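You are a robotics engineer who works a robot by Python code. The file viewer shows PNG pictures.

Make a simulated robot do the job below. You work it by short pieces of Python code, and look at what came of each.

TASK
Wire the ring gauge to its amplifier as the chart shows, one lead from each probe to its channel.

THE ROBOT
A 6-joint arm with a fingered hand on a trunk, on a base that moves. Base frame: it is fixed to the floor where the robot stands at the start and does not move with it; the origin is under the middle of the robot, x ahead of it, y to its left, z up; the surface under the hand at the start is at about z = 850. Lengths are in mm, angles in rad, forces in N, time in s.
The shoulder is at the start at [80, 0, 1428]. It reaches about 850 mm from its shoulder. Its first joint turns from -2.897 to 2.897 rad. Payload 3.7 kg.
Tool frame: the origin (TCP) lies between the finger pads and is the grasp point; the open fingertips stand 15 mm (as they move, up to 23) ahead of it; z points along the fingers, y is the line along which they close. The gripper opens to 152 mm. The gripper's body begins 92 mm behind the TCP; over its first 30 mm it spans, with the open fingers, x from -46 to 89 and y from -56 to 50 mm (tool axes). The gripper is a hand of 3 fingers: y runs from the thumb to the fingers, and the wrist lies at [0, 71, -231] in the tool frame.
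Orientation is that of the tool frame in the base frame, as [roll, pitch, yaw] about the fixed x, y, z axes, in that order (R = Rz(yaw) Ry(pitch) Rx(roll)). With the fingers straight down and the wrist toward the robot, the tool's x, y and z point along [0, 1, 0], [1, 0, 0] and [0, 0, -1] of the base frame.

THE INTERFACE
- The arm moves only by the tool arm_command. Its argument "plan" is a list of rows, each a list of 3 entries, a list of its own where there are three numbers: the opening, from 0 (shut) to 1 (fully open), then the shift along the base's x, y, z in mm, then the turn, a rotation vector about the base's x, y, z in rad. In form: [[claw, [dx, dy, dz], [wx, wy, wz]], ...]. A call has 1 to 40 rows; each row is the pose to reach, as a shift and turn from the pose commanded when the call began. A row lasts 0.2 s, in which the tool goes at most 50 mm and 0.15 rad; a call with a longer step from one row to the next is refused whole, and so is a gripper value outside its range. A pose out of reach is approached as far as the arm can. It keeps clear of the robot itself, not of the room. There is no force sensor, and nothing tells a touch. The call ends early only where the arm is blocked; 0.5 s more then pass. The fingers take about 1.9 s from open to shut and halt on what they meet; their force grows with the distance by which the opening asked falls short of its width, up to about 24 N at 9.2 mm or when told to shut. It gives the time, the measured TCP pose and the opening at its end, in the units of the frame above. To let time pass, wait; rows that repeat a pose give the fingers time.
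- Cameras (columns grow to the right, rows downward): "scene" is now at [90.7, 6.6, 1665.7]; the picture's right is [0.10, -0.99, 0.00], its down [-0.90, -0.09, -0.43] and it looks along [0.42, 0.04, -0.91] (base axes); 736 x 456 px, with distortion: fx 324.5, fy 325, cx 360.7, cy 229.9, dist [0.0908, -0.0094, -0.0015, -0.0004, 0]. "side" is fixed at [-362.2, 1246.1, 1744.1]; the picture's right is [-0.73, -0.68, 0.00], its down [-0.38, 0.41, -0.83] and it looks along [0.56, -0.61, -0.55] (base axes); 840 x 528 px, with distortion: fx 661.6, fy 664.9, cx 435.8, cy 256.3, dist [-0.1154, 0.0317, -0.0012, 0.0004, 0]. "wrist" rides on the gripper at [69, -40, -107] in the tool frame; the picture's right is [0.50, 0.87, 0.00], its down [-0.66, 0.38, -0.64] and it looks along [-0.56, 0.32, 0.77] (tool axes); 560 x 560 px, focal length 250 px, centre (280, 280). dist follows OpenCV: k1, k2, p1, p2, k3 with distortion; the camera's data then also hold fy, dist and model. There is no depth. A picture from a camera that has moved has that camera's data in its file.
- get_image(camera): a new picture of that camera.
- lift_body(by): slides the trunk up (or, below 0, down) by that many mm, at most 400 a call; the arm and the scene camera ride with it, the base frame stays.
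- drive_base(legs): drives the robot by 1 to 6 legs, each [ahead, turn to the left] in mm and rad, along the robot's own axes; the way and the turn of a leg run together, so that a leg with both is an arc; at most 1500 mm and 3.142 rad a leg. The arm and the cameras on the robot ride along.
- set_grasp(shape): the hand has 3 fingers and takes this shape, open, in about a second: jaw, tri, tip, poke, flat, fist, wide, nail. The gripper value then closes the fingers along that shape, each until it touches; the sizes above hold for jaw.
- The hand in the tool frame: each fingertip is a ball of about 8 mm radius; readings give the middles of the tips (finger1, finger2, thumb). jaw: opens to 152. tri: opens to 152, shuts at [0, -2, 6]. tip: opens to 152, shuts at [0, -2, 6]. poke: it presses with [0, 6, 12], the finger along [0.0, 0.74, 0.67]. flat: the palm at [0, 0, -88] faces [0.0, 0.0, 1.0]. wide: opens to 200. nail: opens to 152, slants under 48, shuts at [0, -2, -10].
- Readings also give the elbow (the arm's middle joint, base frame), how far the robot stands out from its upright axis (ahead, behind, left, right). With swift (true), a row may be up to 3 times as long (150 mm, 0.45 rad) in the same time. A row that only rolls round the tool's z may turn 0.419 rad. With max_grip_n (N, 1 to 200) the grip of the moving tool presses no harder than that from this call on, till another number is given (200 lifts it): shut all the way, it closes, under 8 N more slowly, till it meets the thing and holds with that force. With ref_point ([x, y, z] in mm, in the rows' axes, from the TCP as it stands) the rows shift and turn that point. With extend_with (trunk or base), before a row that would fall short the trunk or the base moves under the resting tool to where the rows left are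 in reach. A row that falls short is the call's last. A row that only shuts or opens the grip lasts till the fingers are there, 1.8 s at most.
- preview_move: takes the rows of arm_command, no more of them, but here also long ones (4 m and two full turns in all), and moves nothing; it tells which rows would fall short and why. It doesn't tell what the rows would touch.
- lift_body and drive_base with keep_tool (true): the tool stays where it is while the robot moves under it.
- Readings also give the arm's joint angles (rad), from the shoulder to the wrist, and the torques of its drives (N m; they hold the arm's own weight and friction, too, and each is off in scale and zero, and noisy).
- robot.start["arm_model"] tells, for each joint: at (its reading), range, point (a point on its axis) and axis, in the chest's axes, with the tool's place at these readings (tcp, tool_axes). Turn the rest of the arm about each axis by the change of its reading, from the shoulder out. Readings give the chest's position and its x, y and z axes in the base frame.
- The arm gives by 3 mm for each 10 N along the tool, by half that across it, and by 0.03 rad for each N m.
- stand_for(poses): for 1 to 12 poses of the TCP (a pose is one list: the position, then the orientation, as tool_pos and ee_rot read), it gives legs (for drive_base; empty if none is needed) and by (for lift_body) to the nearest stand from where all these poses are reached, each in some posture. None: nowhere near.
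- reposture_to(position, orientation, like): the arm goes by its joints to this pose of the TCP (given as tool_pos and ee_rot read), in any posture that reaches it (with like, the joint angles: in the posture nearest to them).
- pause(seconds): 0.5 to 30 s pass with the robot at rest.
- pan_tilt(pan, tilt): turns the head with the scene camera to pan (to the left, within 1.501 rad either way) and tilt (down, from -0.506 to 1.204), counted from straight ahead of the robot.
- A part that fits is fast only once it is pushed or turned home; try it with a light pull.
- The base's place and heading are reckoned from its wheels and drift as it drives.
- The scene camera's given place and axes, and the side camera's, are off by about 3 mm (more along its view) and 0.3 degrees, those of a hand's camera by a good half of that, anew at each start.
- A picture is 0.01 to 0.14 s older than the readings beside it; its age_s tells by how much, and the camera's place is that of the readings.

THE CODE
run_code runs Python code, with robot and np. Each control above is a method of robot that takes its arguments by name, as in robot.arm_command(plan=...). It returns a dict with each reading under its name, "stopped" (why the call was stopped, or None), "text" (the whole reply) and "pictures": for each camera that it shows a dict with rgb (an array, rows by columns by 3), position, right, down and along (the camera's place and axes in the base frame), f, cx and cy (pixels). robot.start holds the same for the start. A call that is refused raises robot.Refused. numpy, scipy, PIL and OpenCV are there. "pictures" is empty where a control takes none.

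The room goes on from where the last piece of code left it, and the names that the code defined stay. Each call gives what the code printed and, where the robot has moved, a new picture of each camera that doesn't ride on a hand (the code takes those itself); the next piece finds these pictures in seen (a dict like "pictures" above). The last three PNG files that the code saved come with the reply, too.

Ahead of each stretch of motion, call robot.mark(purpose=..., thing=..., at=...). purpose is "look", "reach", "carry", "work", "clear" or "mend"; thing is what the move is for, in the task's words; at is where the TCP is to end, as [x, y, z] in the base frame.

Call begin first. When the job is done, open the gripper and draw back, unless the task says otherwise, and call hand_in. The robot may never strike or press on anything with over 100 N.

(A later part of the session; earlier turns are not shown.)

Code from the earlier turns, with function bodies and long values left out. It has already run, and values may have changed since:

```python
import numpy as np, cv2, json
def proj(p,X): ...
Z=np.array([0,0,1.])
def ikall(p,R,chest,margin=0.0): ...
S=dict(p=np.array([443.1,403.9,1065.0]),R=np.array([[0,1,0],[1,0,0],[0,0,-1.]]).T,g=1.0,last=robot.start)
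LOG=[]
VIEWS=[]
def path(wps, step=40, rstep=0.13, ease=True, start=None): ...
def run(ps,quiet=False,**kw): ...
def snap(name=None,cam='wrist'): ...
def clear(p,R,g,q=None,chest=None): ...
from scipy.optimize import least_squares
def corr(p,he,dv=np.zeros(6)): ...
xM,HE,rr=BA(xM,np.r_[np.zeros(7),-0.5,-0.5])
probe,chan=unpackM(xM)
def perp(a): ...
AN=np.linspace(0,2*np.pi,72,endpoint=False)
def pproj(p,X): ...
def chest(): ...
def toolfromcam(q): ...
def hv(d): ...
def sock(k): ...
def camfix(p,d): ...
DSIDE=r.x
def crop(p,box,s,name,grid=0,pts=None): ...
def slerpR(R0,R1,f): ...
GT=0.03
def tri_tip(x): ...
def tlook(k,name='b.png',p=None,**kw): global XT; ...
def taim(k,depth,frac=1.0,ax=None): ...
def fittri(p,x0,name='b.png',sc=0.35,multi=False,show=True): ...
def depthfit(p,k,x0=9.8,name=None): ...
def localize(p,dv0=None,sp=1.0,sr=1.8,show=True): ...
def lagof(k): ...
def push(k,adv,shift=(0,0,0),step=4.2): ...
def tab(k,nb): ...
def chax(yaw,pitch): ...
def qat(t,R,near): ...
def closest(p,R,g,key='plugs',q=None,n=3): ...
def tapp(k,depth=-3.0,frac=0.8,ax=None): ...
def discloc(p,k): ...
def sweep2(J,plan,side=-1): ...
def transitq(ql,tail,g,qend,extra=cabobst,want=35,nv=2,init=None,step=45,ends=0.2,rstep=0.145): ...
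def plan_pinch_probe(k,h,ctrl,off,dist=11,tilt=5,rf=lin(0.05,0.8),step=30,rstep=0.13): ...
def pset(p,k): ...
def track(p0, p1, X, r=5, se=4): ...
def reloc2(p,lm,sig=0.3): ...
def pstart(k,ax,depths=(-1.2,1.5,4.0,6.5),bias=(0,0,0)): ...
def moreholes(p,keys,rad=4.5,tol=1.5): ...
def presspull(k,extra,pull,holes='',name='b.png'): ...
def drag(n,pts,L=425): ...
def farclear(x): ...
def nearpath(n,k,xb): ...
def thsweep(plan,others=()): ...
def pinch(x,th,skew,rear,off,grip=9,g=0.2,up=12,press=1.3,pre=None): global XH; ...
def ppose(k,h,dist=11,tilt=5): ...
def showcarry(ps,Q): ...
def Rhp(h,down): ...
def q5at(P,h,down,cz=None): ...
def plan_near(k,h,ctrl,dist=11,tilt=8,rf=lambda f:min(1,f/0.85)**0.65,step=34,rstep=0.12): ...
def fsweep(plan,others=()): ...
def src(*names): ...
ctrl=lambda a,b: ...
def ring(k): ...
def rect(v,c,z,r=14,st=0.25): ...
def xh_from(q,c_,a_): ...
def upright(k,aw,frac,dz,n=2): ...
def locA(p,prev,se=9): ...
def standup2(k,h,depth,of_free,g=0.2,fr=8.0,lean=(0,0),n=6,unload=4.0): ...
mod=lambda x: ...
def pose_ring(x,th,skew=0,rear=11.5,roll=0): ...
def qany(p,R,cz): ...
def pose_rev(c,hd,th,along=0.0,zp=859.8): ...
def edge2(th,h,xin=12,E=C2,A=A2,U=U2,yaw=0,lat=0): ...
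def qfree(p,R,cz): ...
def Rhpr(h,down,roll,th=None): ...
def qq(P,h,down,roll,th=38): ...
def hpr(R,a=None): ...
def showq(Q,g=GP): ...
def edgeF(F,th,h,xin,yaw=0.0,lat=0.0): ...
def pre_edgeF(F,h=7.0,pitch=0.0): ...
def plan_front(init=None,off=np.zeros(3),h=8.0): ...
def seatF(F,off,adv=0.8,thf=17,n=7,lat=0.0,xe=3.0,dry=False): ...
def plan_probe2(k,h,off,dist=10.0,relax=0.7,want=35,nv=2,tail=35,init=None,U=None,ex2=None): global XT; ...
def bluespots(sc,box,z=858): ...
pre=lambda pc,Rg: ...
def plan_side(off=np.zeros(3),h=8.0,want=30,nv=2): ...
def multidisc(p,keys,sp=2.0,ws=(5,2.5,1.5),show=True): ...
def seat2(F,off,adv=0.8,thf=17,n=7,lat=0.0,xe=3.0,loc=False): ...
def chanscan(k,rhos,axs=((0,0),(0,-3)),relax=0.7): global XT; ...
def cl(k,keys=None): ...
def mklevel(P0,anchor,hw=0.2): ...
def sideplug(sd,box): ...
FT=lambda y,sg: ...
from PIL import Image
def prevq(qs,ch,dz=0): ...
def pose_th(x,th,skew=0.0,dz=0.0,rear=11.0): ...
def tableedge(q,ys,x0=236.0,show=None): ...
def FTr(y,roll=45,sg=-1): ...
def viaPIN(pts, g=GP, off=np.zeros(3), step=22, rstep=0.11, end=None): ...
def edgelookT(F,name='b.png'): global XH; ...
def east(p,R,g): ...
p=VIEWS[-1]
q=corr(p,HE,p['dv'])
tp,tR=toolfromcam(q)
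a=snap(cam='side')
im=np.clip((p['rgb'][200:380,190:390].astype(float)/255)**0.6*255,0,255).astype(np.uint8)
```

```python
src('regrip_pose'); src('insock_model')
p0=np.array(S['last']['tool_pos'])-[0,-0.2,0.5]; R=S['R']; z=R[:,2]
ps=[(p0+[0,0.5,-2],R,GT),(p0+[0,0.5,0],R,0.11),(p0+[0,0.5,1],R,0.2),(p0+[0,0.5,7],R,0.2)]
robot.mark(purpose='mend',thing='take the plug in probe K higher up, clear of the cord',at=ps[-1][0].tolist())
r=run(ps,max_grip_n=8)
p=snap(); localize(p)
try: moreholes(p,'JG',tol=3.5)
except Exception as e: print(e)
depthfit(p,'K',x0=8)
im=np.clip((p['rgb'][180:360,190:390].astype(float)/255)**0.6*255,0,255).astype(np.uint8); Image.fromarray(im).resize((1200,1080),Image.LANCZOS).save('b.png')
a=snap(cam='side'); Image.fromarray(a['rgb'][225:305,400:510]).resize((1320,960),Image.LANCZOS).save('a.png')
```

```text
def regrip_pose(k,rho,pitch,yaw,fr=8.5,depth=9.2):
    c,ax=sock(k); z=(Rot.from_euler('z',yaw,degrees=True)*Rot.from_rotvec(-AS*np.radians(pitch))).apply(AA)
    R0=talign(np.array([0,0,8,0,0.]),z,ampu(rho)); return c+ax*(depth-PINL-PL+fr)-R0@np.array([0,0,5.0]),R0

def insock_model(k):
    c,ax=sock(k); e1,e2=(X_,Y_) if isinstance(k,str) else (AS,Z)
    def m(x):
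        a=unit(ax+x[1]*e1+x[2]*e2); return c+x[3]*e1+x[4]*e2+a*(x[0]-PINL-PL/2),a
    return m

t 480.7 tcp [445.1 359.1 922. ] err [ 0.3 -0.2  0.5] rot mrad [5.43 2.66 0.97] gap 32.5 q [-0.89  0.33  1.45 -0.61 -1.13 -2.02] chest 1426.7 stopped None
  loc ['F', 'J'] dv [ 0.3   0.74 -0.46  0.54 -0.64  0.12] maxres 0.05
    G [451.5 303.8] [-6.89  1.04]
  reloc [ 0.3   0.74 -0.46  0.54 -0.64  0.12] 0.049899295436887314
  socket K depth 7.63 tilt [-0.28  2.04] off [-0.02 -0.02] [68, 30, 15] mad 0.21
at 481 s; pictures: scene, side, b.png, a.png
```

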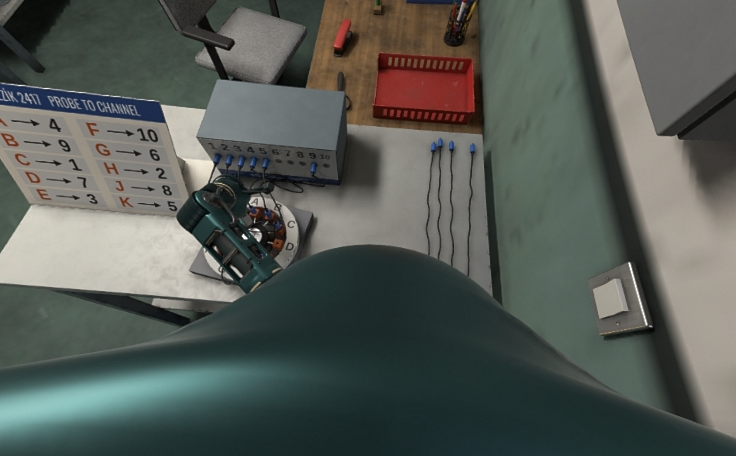

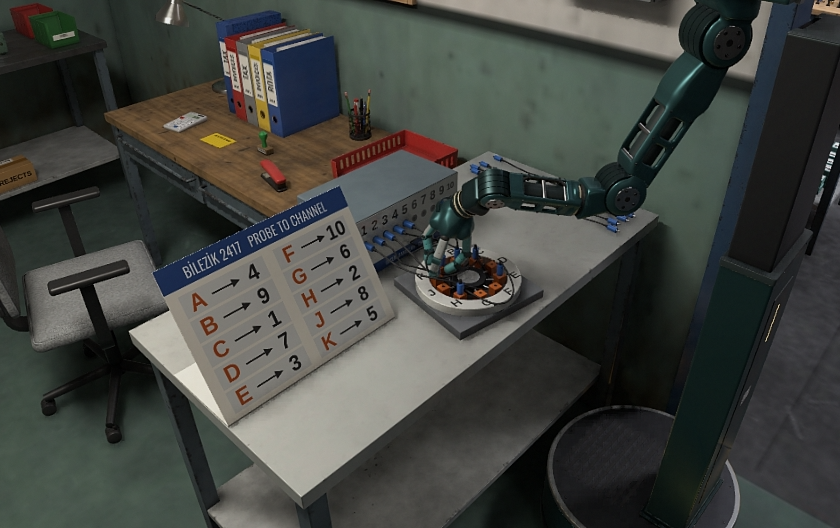

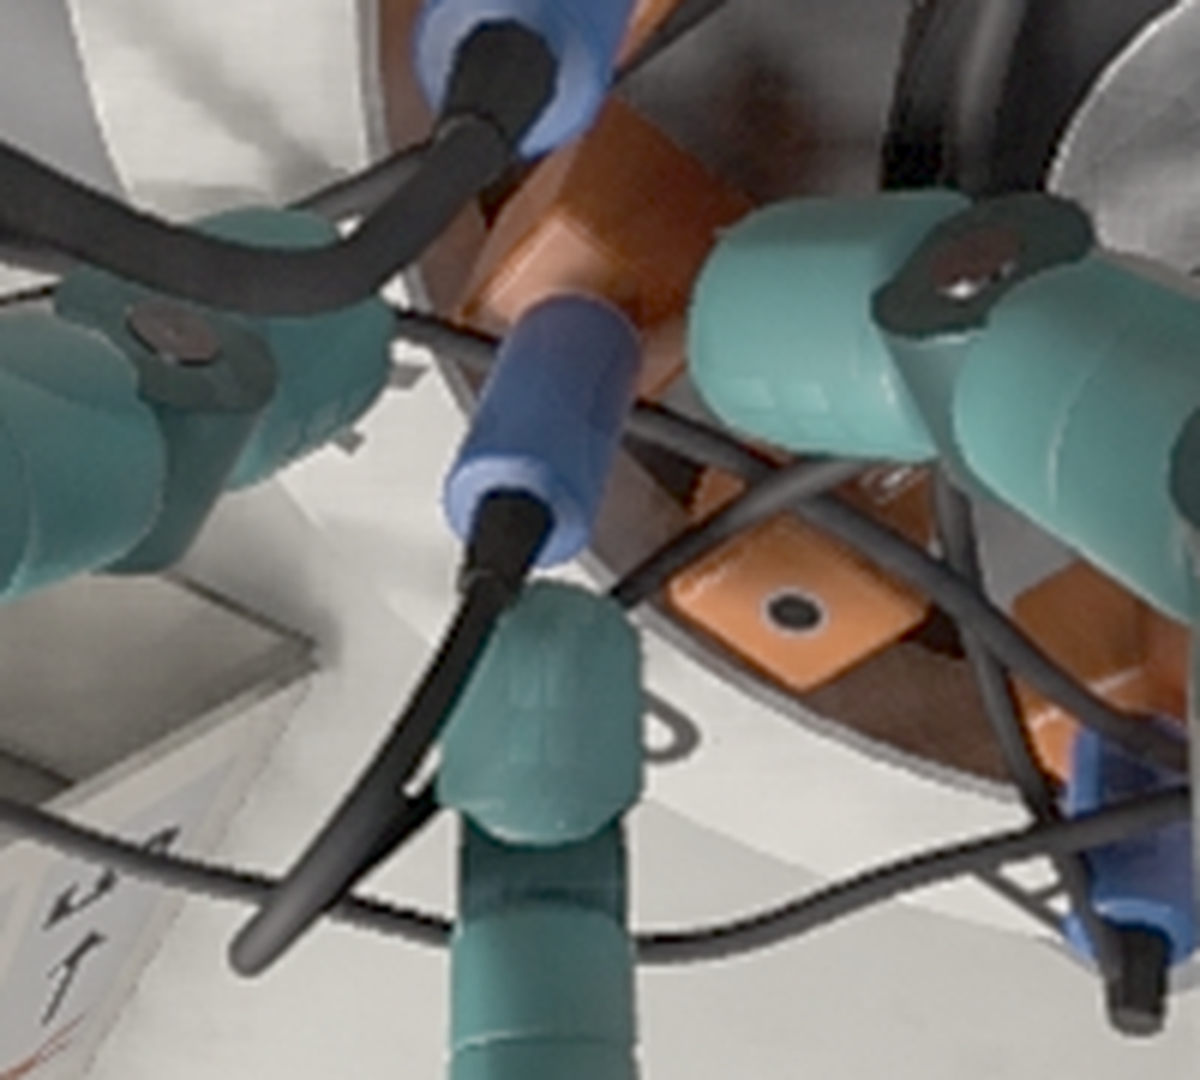

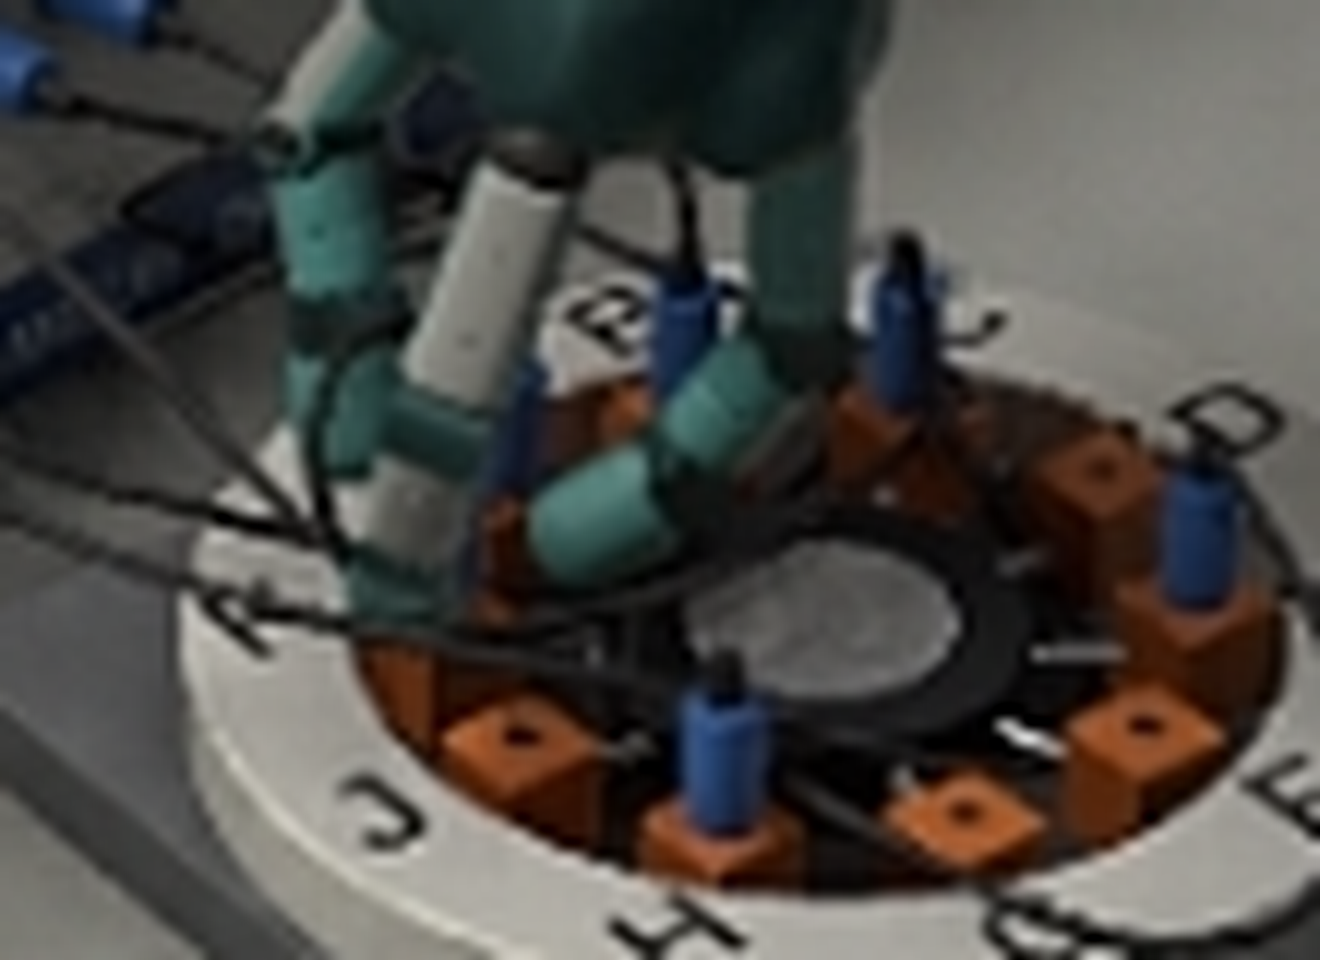

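```python
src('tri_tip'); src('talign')
q=corr(p,HE,p['dv']); S['true']=toolfromcam(q); t=np.tan(np.radians(10))
XT=np.array([-0.3,-0.9,8.0,t*np.cos(np.radians(30)),t*0.5])
pn,Rn=taim('K',7.7,frac=1.0); print(pn-S['p'],np.round(ikall(pn,Rn,chest()),2),{k:round(v,1) for k,v in clear(pn-Z*2,Rn,0.11).items() if v<20})
robot.mark(purpose='mend',thing='regrip the plug in probe K higher up',at=pn.tolist())
ps=path([(pn,Rn,0.19)],step=10,rstep=0.07,ease=False)+[(pn,Rn,0.12),(pn,Rn,GT),(pn,Rn,GT)]
r=run(ps,max_grip_n=18); print(r['fingertips']); rfree=r; LAG0=lagof('K')
d,aw=tlook('K',multi=True)
```

```text
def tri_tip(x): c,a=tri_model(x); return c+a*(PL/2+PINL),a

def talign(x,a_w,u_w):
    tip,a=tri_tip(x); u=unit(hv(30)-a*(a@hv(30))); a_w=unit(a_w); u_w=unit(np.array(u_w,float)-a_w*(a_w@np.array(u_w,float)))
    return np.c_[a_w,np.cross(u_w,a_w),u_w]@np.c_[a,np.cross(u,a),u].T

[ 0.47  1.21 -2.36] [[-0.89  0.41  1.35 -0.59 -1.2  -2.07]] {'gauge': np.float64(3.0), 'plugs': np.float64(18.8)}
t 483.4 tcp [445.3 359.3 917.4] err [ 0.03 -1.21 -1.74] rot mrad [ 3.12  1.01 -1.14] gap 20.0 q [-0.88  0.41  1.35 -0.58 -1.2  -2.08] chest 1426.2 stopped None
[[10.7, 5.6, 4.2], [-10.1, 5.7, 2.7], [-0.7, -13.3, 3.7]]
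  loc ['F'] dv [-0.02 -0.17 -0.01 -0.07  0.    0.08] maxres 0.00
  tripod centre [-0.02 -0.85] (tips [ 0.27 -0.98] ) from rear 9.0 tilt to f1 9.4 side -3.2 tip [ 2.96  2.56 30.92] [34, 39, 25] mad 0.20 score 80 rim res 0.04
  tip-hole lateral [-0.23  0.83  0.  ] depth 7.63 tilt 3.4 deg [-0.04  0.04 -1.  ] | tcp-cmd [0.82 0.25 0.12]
at 483 s; pictures: scene, side, b.png
```

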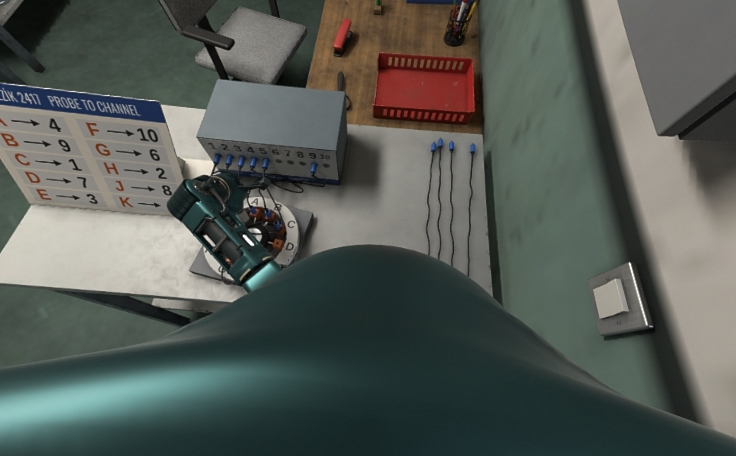

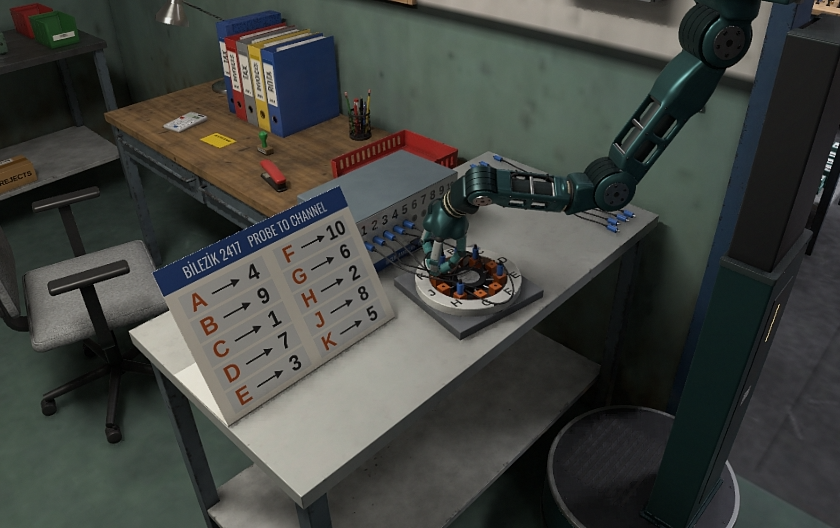

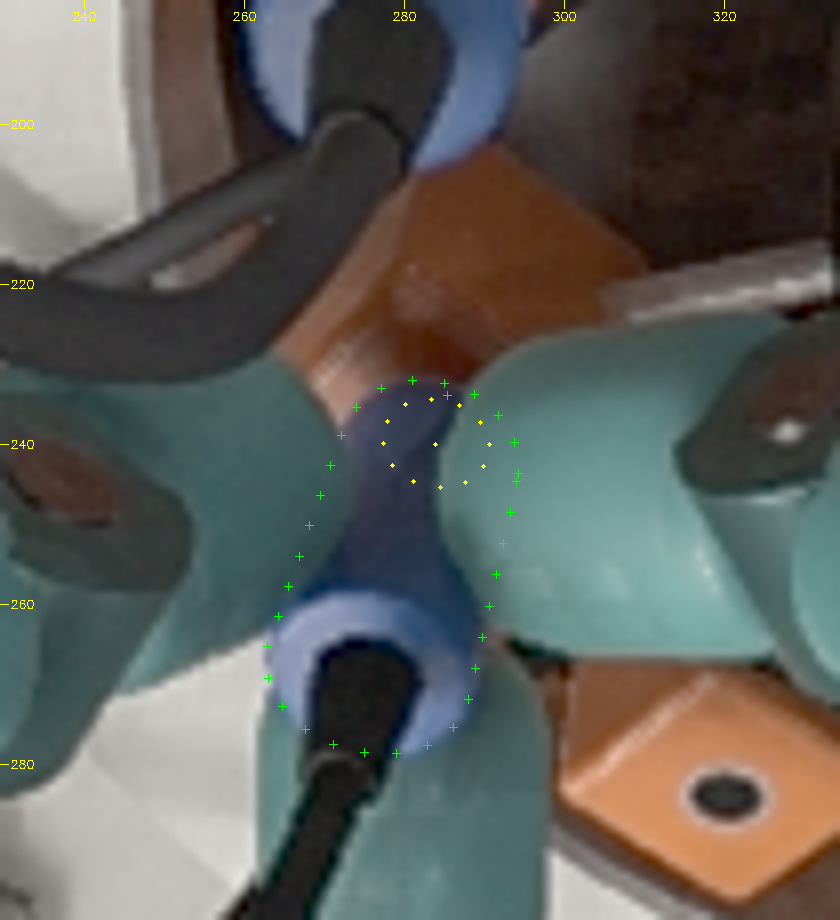

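```python
LAG0=0.5; rfree=LOG[-2] if False else rfree
robot.mark(purpose='work',thing='push plug into probe K',at=(S['p']-Z*4).tolist())
d,aw=push('K',8.5,shift=(-0.5,0.4,0))
p=VIEWS[-1]
try: moreholes(p,'JG',tol=2.5)
except Exception as e: print(e)
depthfit(p,'K',x0=8.5); print(S['last']['fingertips'])
```

```text
t 484.4 tcp [446.8 360.7 918.2] err [ 2.03 -0.21  7.56] rot mrad [ 7.61 -7.2  -1.35] gap 20.6 q [-0.88  0.4   1.34 -0.59 -1.19 -2.06] chest 1426.0 stopped None
  force [  2.39   3.24 -14.44] lag 7.6
  loc ['F'] dv [ 0.05  0.12 -0.03  0.04 -0.03 -0.06] maxres 0.00
  tripod centre [-0.08 -1.07] (tips [ 0.06 -1.1 ] ) from rear 9.8 tilt to f1 9.4 side -2.1 tip [ 3.05  1.85 30.14] [24, 37, 22] mad 0.14 score 71 rim res -0.04
  tip-hole lateral [-0.01  1.08  0.  ] depth 8.13 tilt 2.3 deg [-0.02  0.04 -1.  ] | tcp-cmd [0.68 0.24 7.28]
  socket K depth 8.24 tilt [-1.28  0.39] off [0.04 0.02] [25, 36, 22] mad 0.17
    J [320.2 285.3] [ 0.26 -0.31]
    G [448.5 298.6] [ 0.24 -0.16]
  reloc [ 0.25  0.13  0.26  0.46 -0.51  0.47] 0.11712976978401457
  socket K depth 7.96 tilt [-1.6   0.27] off [0.06 0.02] [22, 35, 22] mad 0.18
[[9.7, 6.6, 2.4], [-10.1, 5.7, 2.7], [-0.7, -13.3, 3.7]]
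at 484 s; pictures: scene, side, b.png
```

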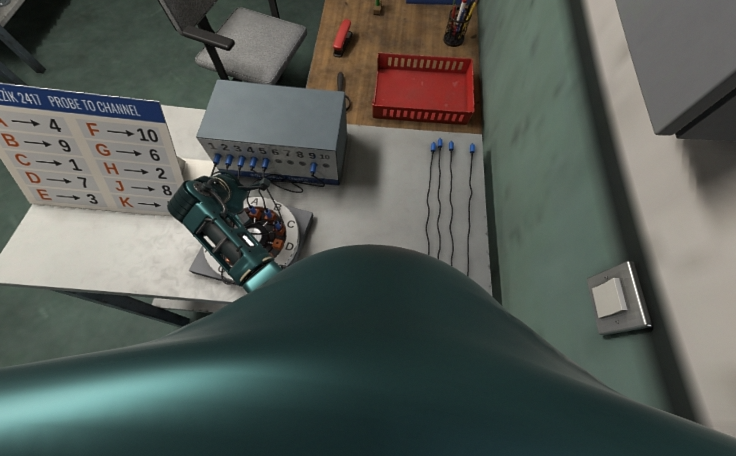

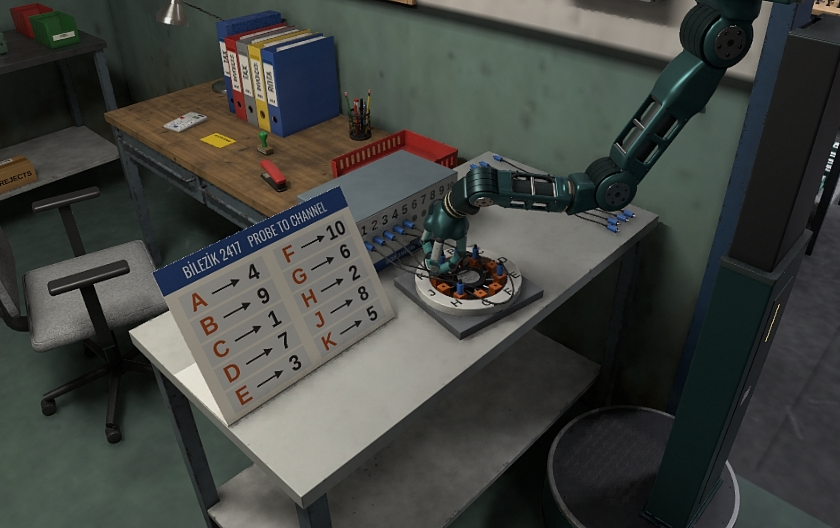

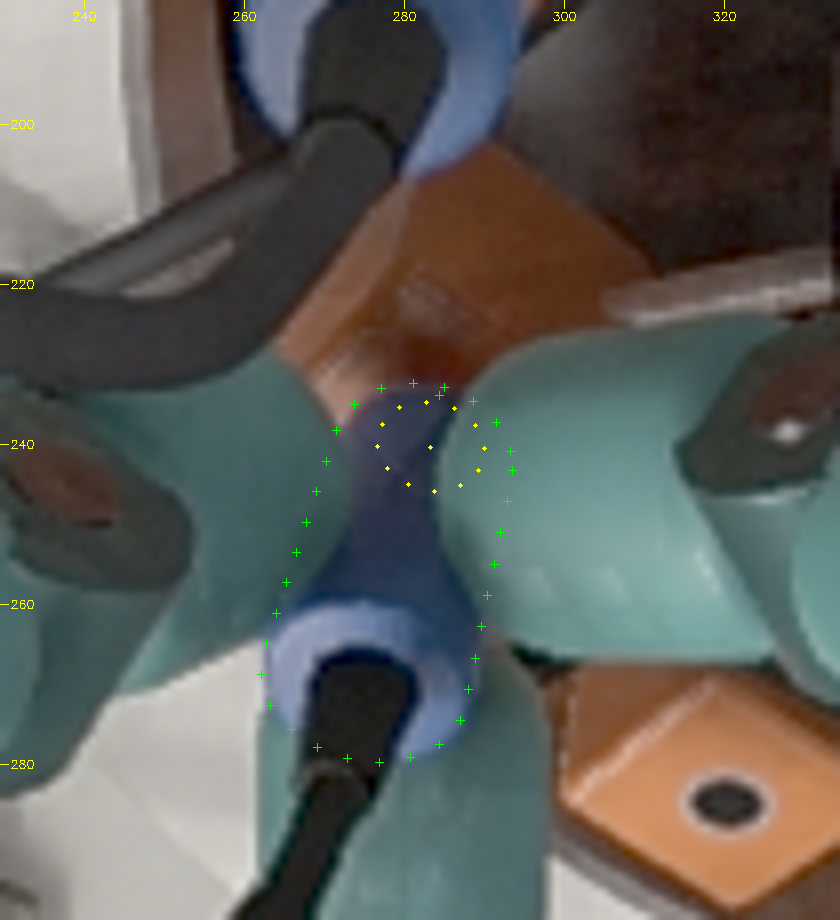

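```python
pv=VIEWS[-3]; print(pv['dv'],[k for k,_ in pv['ob']]); q=corr(pv,HE,pv['dv'])
def unp(q,uv,z): return np.r_[least_squares(lambda xy:pproj(q,np.r_[xy,z][None])[0]-uv,[400.,300.]).x,z]
for u,v in ((400,322),(450,337),(497,352),(635,415),(700,440),(770,478),(850,520),(950,590)):
    uv=np.array([u/6+190-0.5,v/6+180-0.5]); print((u,v),[(unp(q,uv,895.8+h)-probe['K']).round(1).tolist() for h in (1.7,6)])
im=np.clip((pv['rgb'].astype(float)/255)**0.6*255,0,255).astype(np.uint8); q2=dict(q); q2['rgb']=im
crop(q2,(245,200,325,280),13,'a.png',20,pproj(q,[probe['K']+6.8*np.array([np.cos(t),np.sin(t),0]) for t in AN[::4]]+[probe['K']]))
pv0=[v for v in VIEWS[-9:] if any(k=='K' for k,_ in v.get('ob',[]))][-1]; q0=corr(pv0,HE,pv0['dv']); q0['rgb']=np.clip((pv0['rgb'].astype(float)/255)**0.6*255,0,255).astype(np.uint8)
crop(q0,(200,180,340,300),8,'b.png',20,pproj(q0,[probe['K']+6.8*np.array([np.cos(t),np.sin(t),0]) for t in AN[::4]]+[probe['K']]))
```

```text
[ 0.3   0.74 -0.46  0.54 -0.64  0.12] ['F', 'J']
(400, 322) [[17.0, 7.9, 1.7], [17.0, 4.1, 6.0]]
(450, 337) [[11.8, 6.5, 1.7], [11.9, 2.8, 6.0]]
(497, 352) [[6.8, 5.3, 1.7], [7.2, 1.6, 6.0]]
(635, 415) [[-8.8, 3.9, 1.7], [-7.9, 0.3, 6.0]]
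(700, 440) [[-16.0, 2.7, 1.7], [-14.8, -0.9, 6.0]]
(770, 478) [[-24.5, 2.7, 1.7], [-23.0, -0.9, 6.0]]
(850, 520) [[-34.3, 2.5, 1.7], [-32.5, -1.1, 6.0]]
(950, 590) [[-48.4, 4.4, 1.7], [-46.1, 0.8, 6.0]]
at 484 s; pictures: a.png, b.png
```

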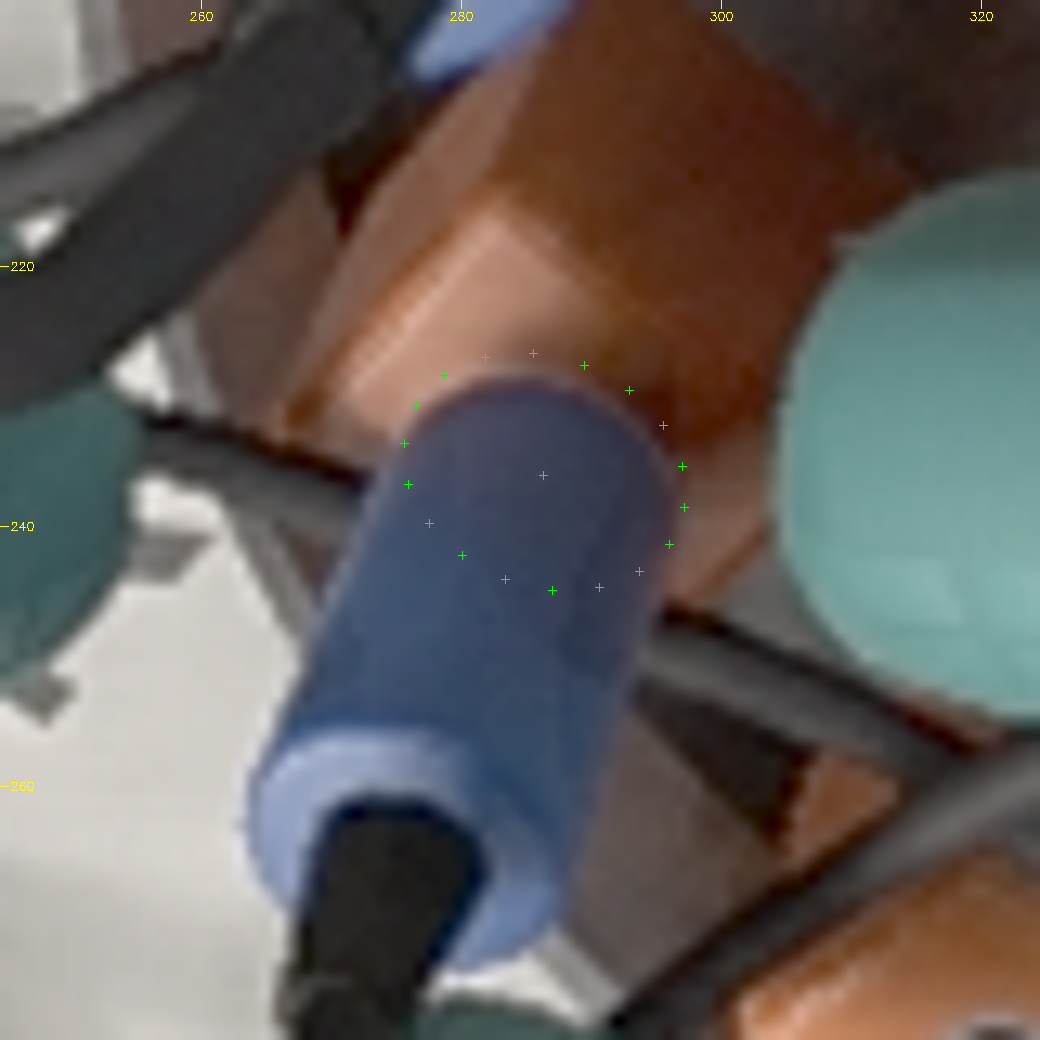

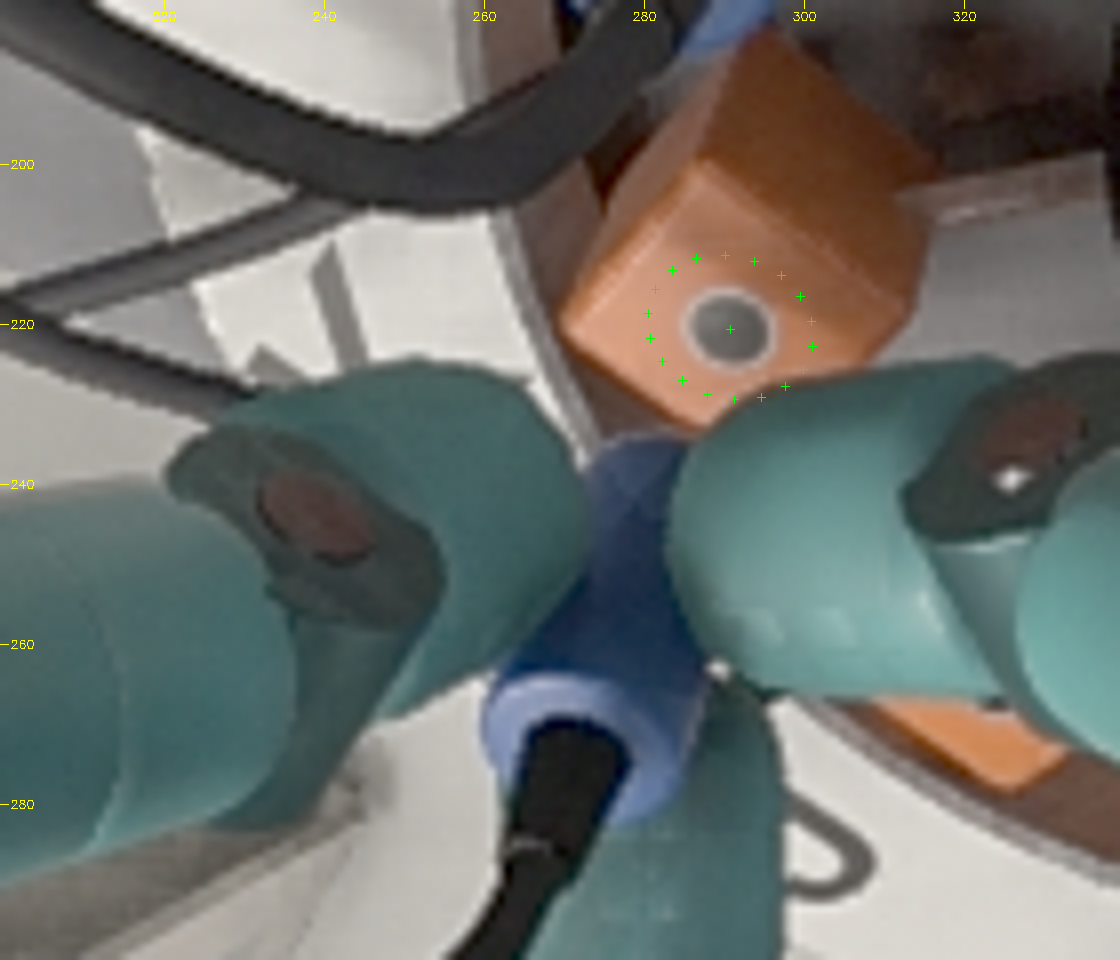

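```python
p0=S['p']+[0.5,-0.3,7.0]; R=S['R']
ps=[(p0-Z*2,R,GT),(p0+Z*3,R,GT),(p0+Z*8,R,GT),(p0+Z*14,R,GT),(p0+Z*21,R,GT),(p0+[0,-4,24],R,GT),(p0+[0,-9,22],R,GT)]
robot.mark(purpose='mend',thing='draw the plug out of probe K to free the cord caught under it',at=ps[-1][0].tolist())
r=run(ps); print(r['fingertips'])
d,aw=tlook('K',multi=True)
im=np.clip((VIEWS[-1]['rgb'][160:340,170:370].astype(float)/255)**0.6*255,0,255).astype(np.uint8); Image.fromarray(im).resize((1200,1080),Image.LANCZOS).save('c.png')
a=snap(cam='side'); Image.fromarray(a['rgb'][225:305,400:510]).resize((1320,960),Image.LANCZOS).save('a.png')
```

```text
t 486.5 tcp [446.  352.3 940.4] err [0.73 0.69 0.76] rot mrad [ 4.99 -1.09 -1.44] gap 19.9 q [-0.87  0.39  1.46 -0.56 -1.27 -2.14] chest 1426.9 stopped None
[[11.2, 6.1, 3.3], [-10.1, 5.7, 2.7], [0.6, -14.2, 5.2]]
  loc ['D'] dv [-0.56 -0.43  0.4  -0.23  0.37  0.08] maxres 0.01
  tripod centre [ 0.21 -1.25] (tips [ 0.67 -1.35] ) from rear 10.0 tilt to f1 7.3 side -3.3 tip [ 2.28  1.63 30.08] [35, 24, 25] mad 0.17 score 70 rim res -0.14
  tip-hole lateral [-0.45 -7.07  0.  ] depth -14.35 tilt 4.3 deg [-0.02  0.07 -1.  ] | tcp-cmd [-0.35  0.79  0.59]
at 487 s; pictures: scene, side, b.png, c.png, a.png
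```

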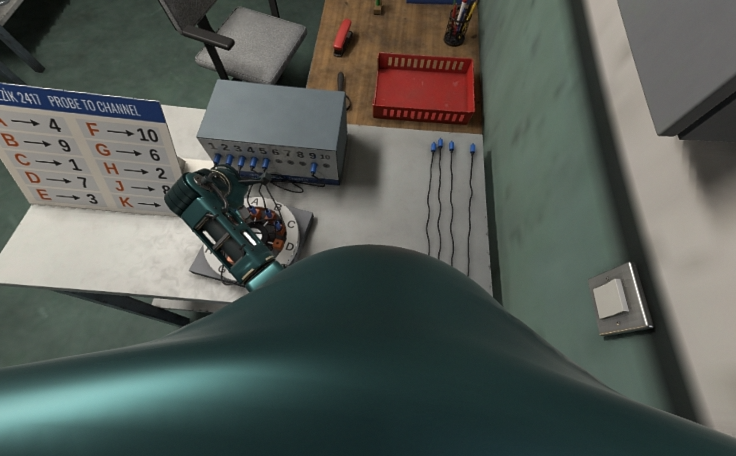

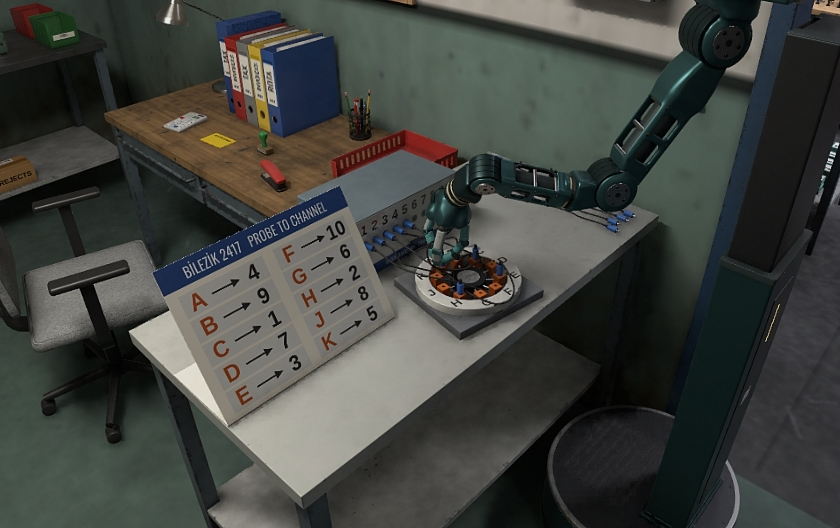

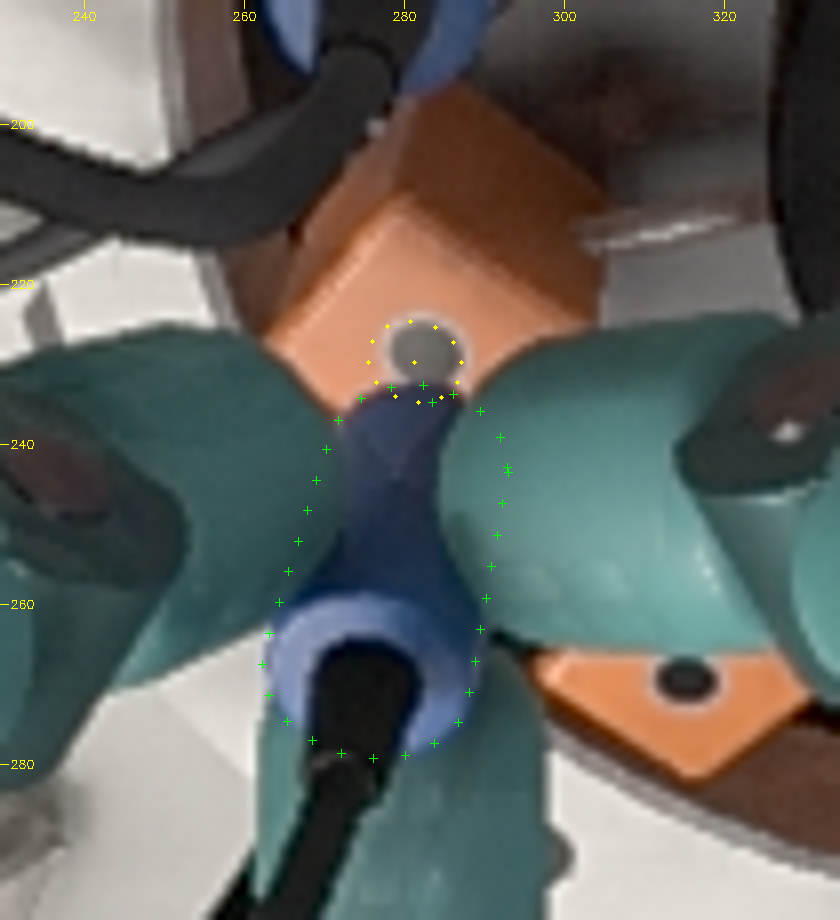

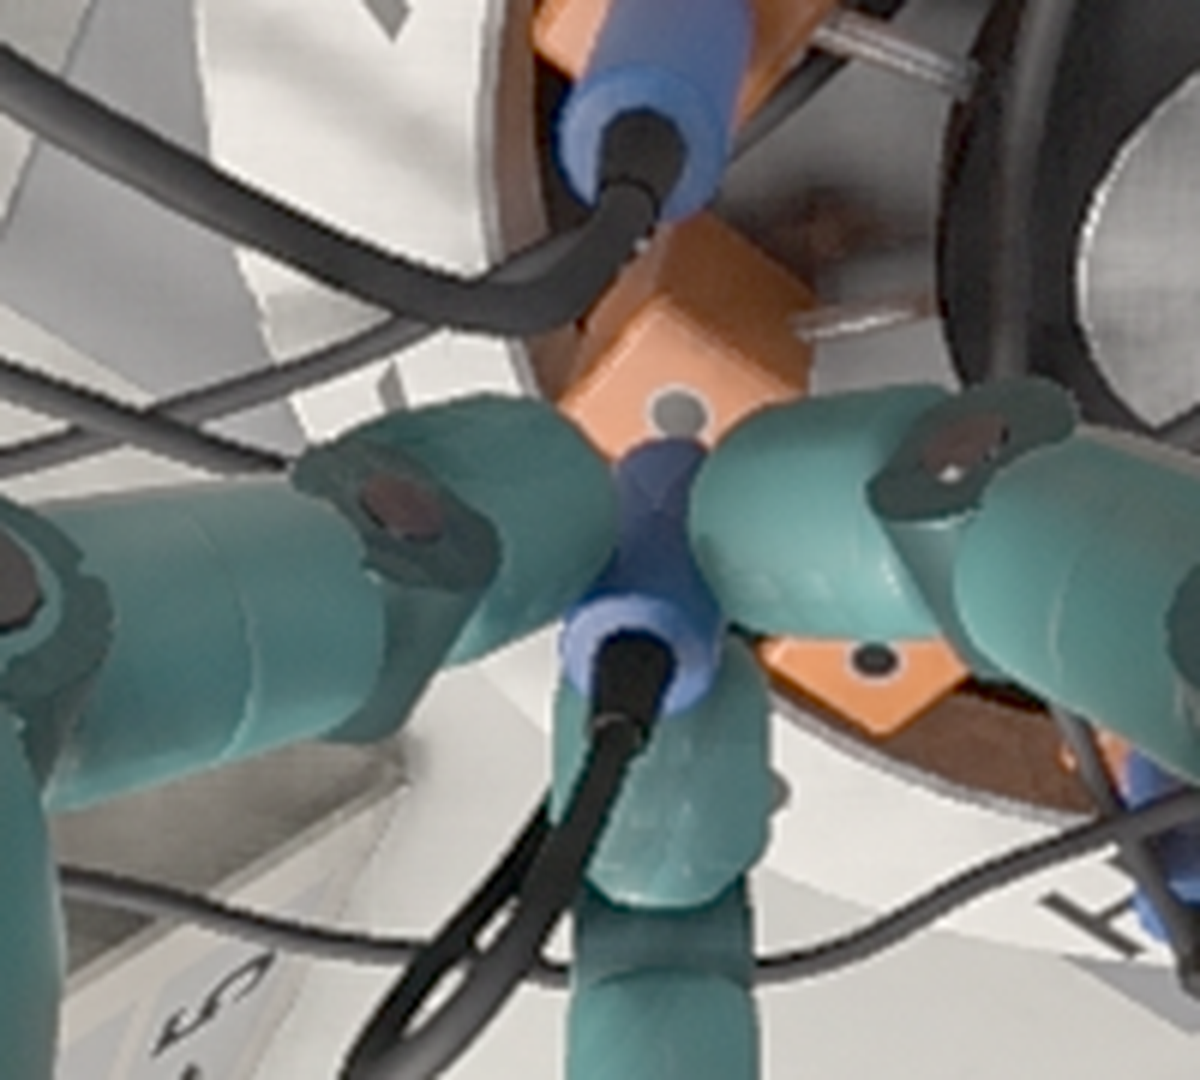

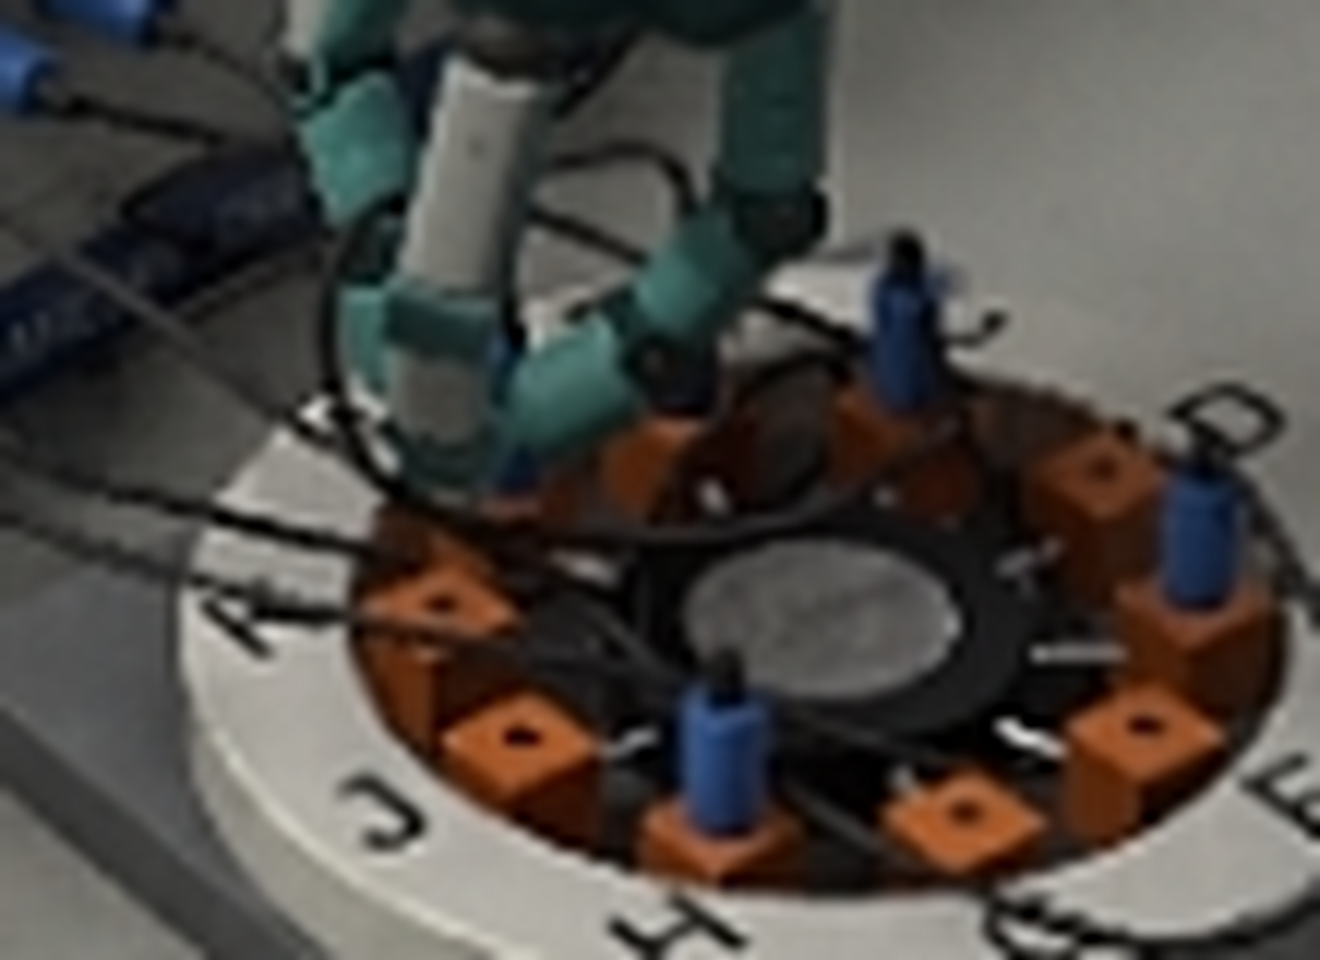

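```python
p=VIEWS[-1] if 'ob' in VIEWS[-1] else [v for v in VIEWS if 'ob' in v][-1]
moreholes(p,'KJ',tol=3.0); q=corr(p,HE,p['dv']); S['true']=toolfromcam(q)
tp,tR=S['true']; print('tip-hole',tp+tR@tri_tip(XT)[0]-probe['K'])
sd=camfix(snap(cam='side'),DSIDE); dK=np.array([445/12+400-0.5,603/12+225-0.5])-proj(sd,probe['K'][None])[0]; print(dK)
Us=np.array([[65,258],[200,352],[330,440],[445,520],[600,622]])/12+[399.5,224.5]-dK
Uw=np.array([[0,370],[140,418],[285,466]])/6+[169.5,159.5]
cs=np.polyfit(Us[:,0],Us[:,1],2); cw=np.polyfit(Uw[:,0],Uw[:,1],1)
for x in (40,20,0):
    f=lambda v:[(lambda u:u[1]-np.polyval(cs,u[0]))(proj(sd,(probe['K']+[x,*v])[None])[0]),(lambda u:u[1]-np.polyval(cw,u[0]))(pproj(q,probe['K']+[x,*v])[0])]
    print(x,least_squares(f,[5.,20.]).x)
```

```text
K [281.4 229.8] [1.9  3.87]
    J [314.3 270.7] [ 0.97 -1.19]
  reloc [ 0.16 -0.31  1.73  0.72  0.23  0.82] 0.10940378612599488
tip-hole [ 0.22 -6.84 15.77]
[ 0.31 -0.14]
40 [ 5.77 30.42]
20 [ 5.53 27.35]
0 [ 5.25 24.33]
at 487 s; pictures: none, as the robot has not moved
```

```python
pa,Ra=taim('K',-3.0,frac=0.8); Rm=slerpR(S['R'],Ra,0.7)
ps=[(pa+[0,-10.5,11],Rm,GT),(pa+[0,-11,5],Ra,GT),(pa+[0,-10,0.3],Ra,GT),(pa+[0,-5,0],Ra,GT),(pa,Ra,GT)]
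robot.mark(purpose='mend',thing='bring the plug back over probe K, past the hanging cord',at=pa.tolist())
r=run(ps)
def tlook2(k,holes='',**kw):
    p=snap(); localize(p)
    if holes:
        try: moreholes(p,holes,tol=2.6)
        except Exception as e: print(e)
    global XT
    q=corr(p,HE,p['dv']); XT=fittri(p,XT,name=None,multi=True)
    tp,tR=toolfromcam(q); tip,a=tri_tip(XT); c,ax=sock(k); d=tp+tR@tip-c; aw=tR@a; S['true']=(tp,tR)
    print('  tip-hole lateral',d-ax*(d@ax),'depth %.2f'%(d@ax),'tilt %.1f deg'%np.degrees(np.arccos(aw@ax)),aw,'| tcp-cmd',tp-S['p'])
    q2=dict(q); q2['rgb']=np.clip((p['rgb'].astype(float)/255)**0.7*255,0,255).astype(np.uint8); e1,e2=perp(ax)
    crop(q2,(200,180,350,310),7,'b.png',20,pproj(q,[c+(4.05 if isinstance(k,str) else 9)*(np.cos(t)*e1+np.sin(t)*e2) for t in AN[::6]]+[c]))
    return d,aw
d,aw=tlook2('K','JG')
a=snap(cam='side'); Image.fromarray(a['rgb'][225:305,400:510]).resize((1320,960),Image.LANCZOS).save('a.png')
```

```text
t 488.0 tcp [445.4 360.7 929.2] err [0.85 0.47 2.27] rot mrad [ 1.96  2.43 -1.5 ] gap 18.3 q [-0.91  0.43  1.34 -0.63 -1.25 -2.09] chest 1426.9 stopped None
  loc ['F', 'J'] dv [-0.67  0.41  0.38  0.01  0.68 -0.44] maxres 0.05
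    G [440.7 287.2] [ 0.14 -0.02]
  reloc [-0.65  0.42  0.39 -0.07  0.67 -0.54] 0.09361123844365693
  tripod centre [ 0.33 -1.35] (tips [ 0.67 -1.35] ) from rear 9.7 tilt to f1 7.1 side -3.2 tip [ 2.37  1.48 30.34] [47, 28, 25] mad 0.18 score 85 rim res 0.02
  tip-hole lateral [0.39 0.13 0.  ] depth -3.26 tilt 0.8 deg [-0.    0.01 -1.  ] | tcp-cmd [0.64 1.3  2.51]
at 488 s; pictures: scene, side, b.png, a.png
```

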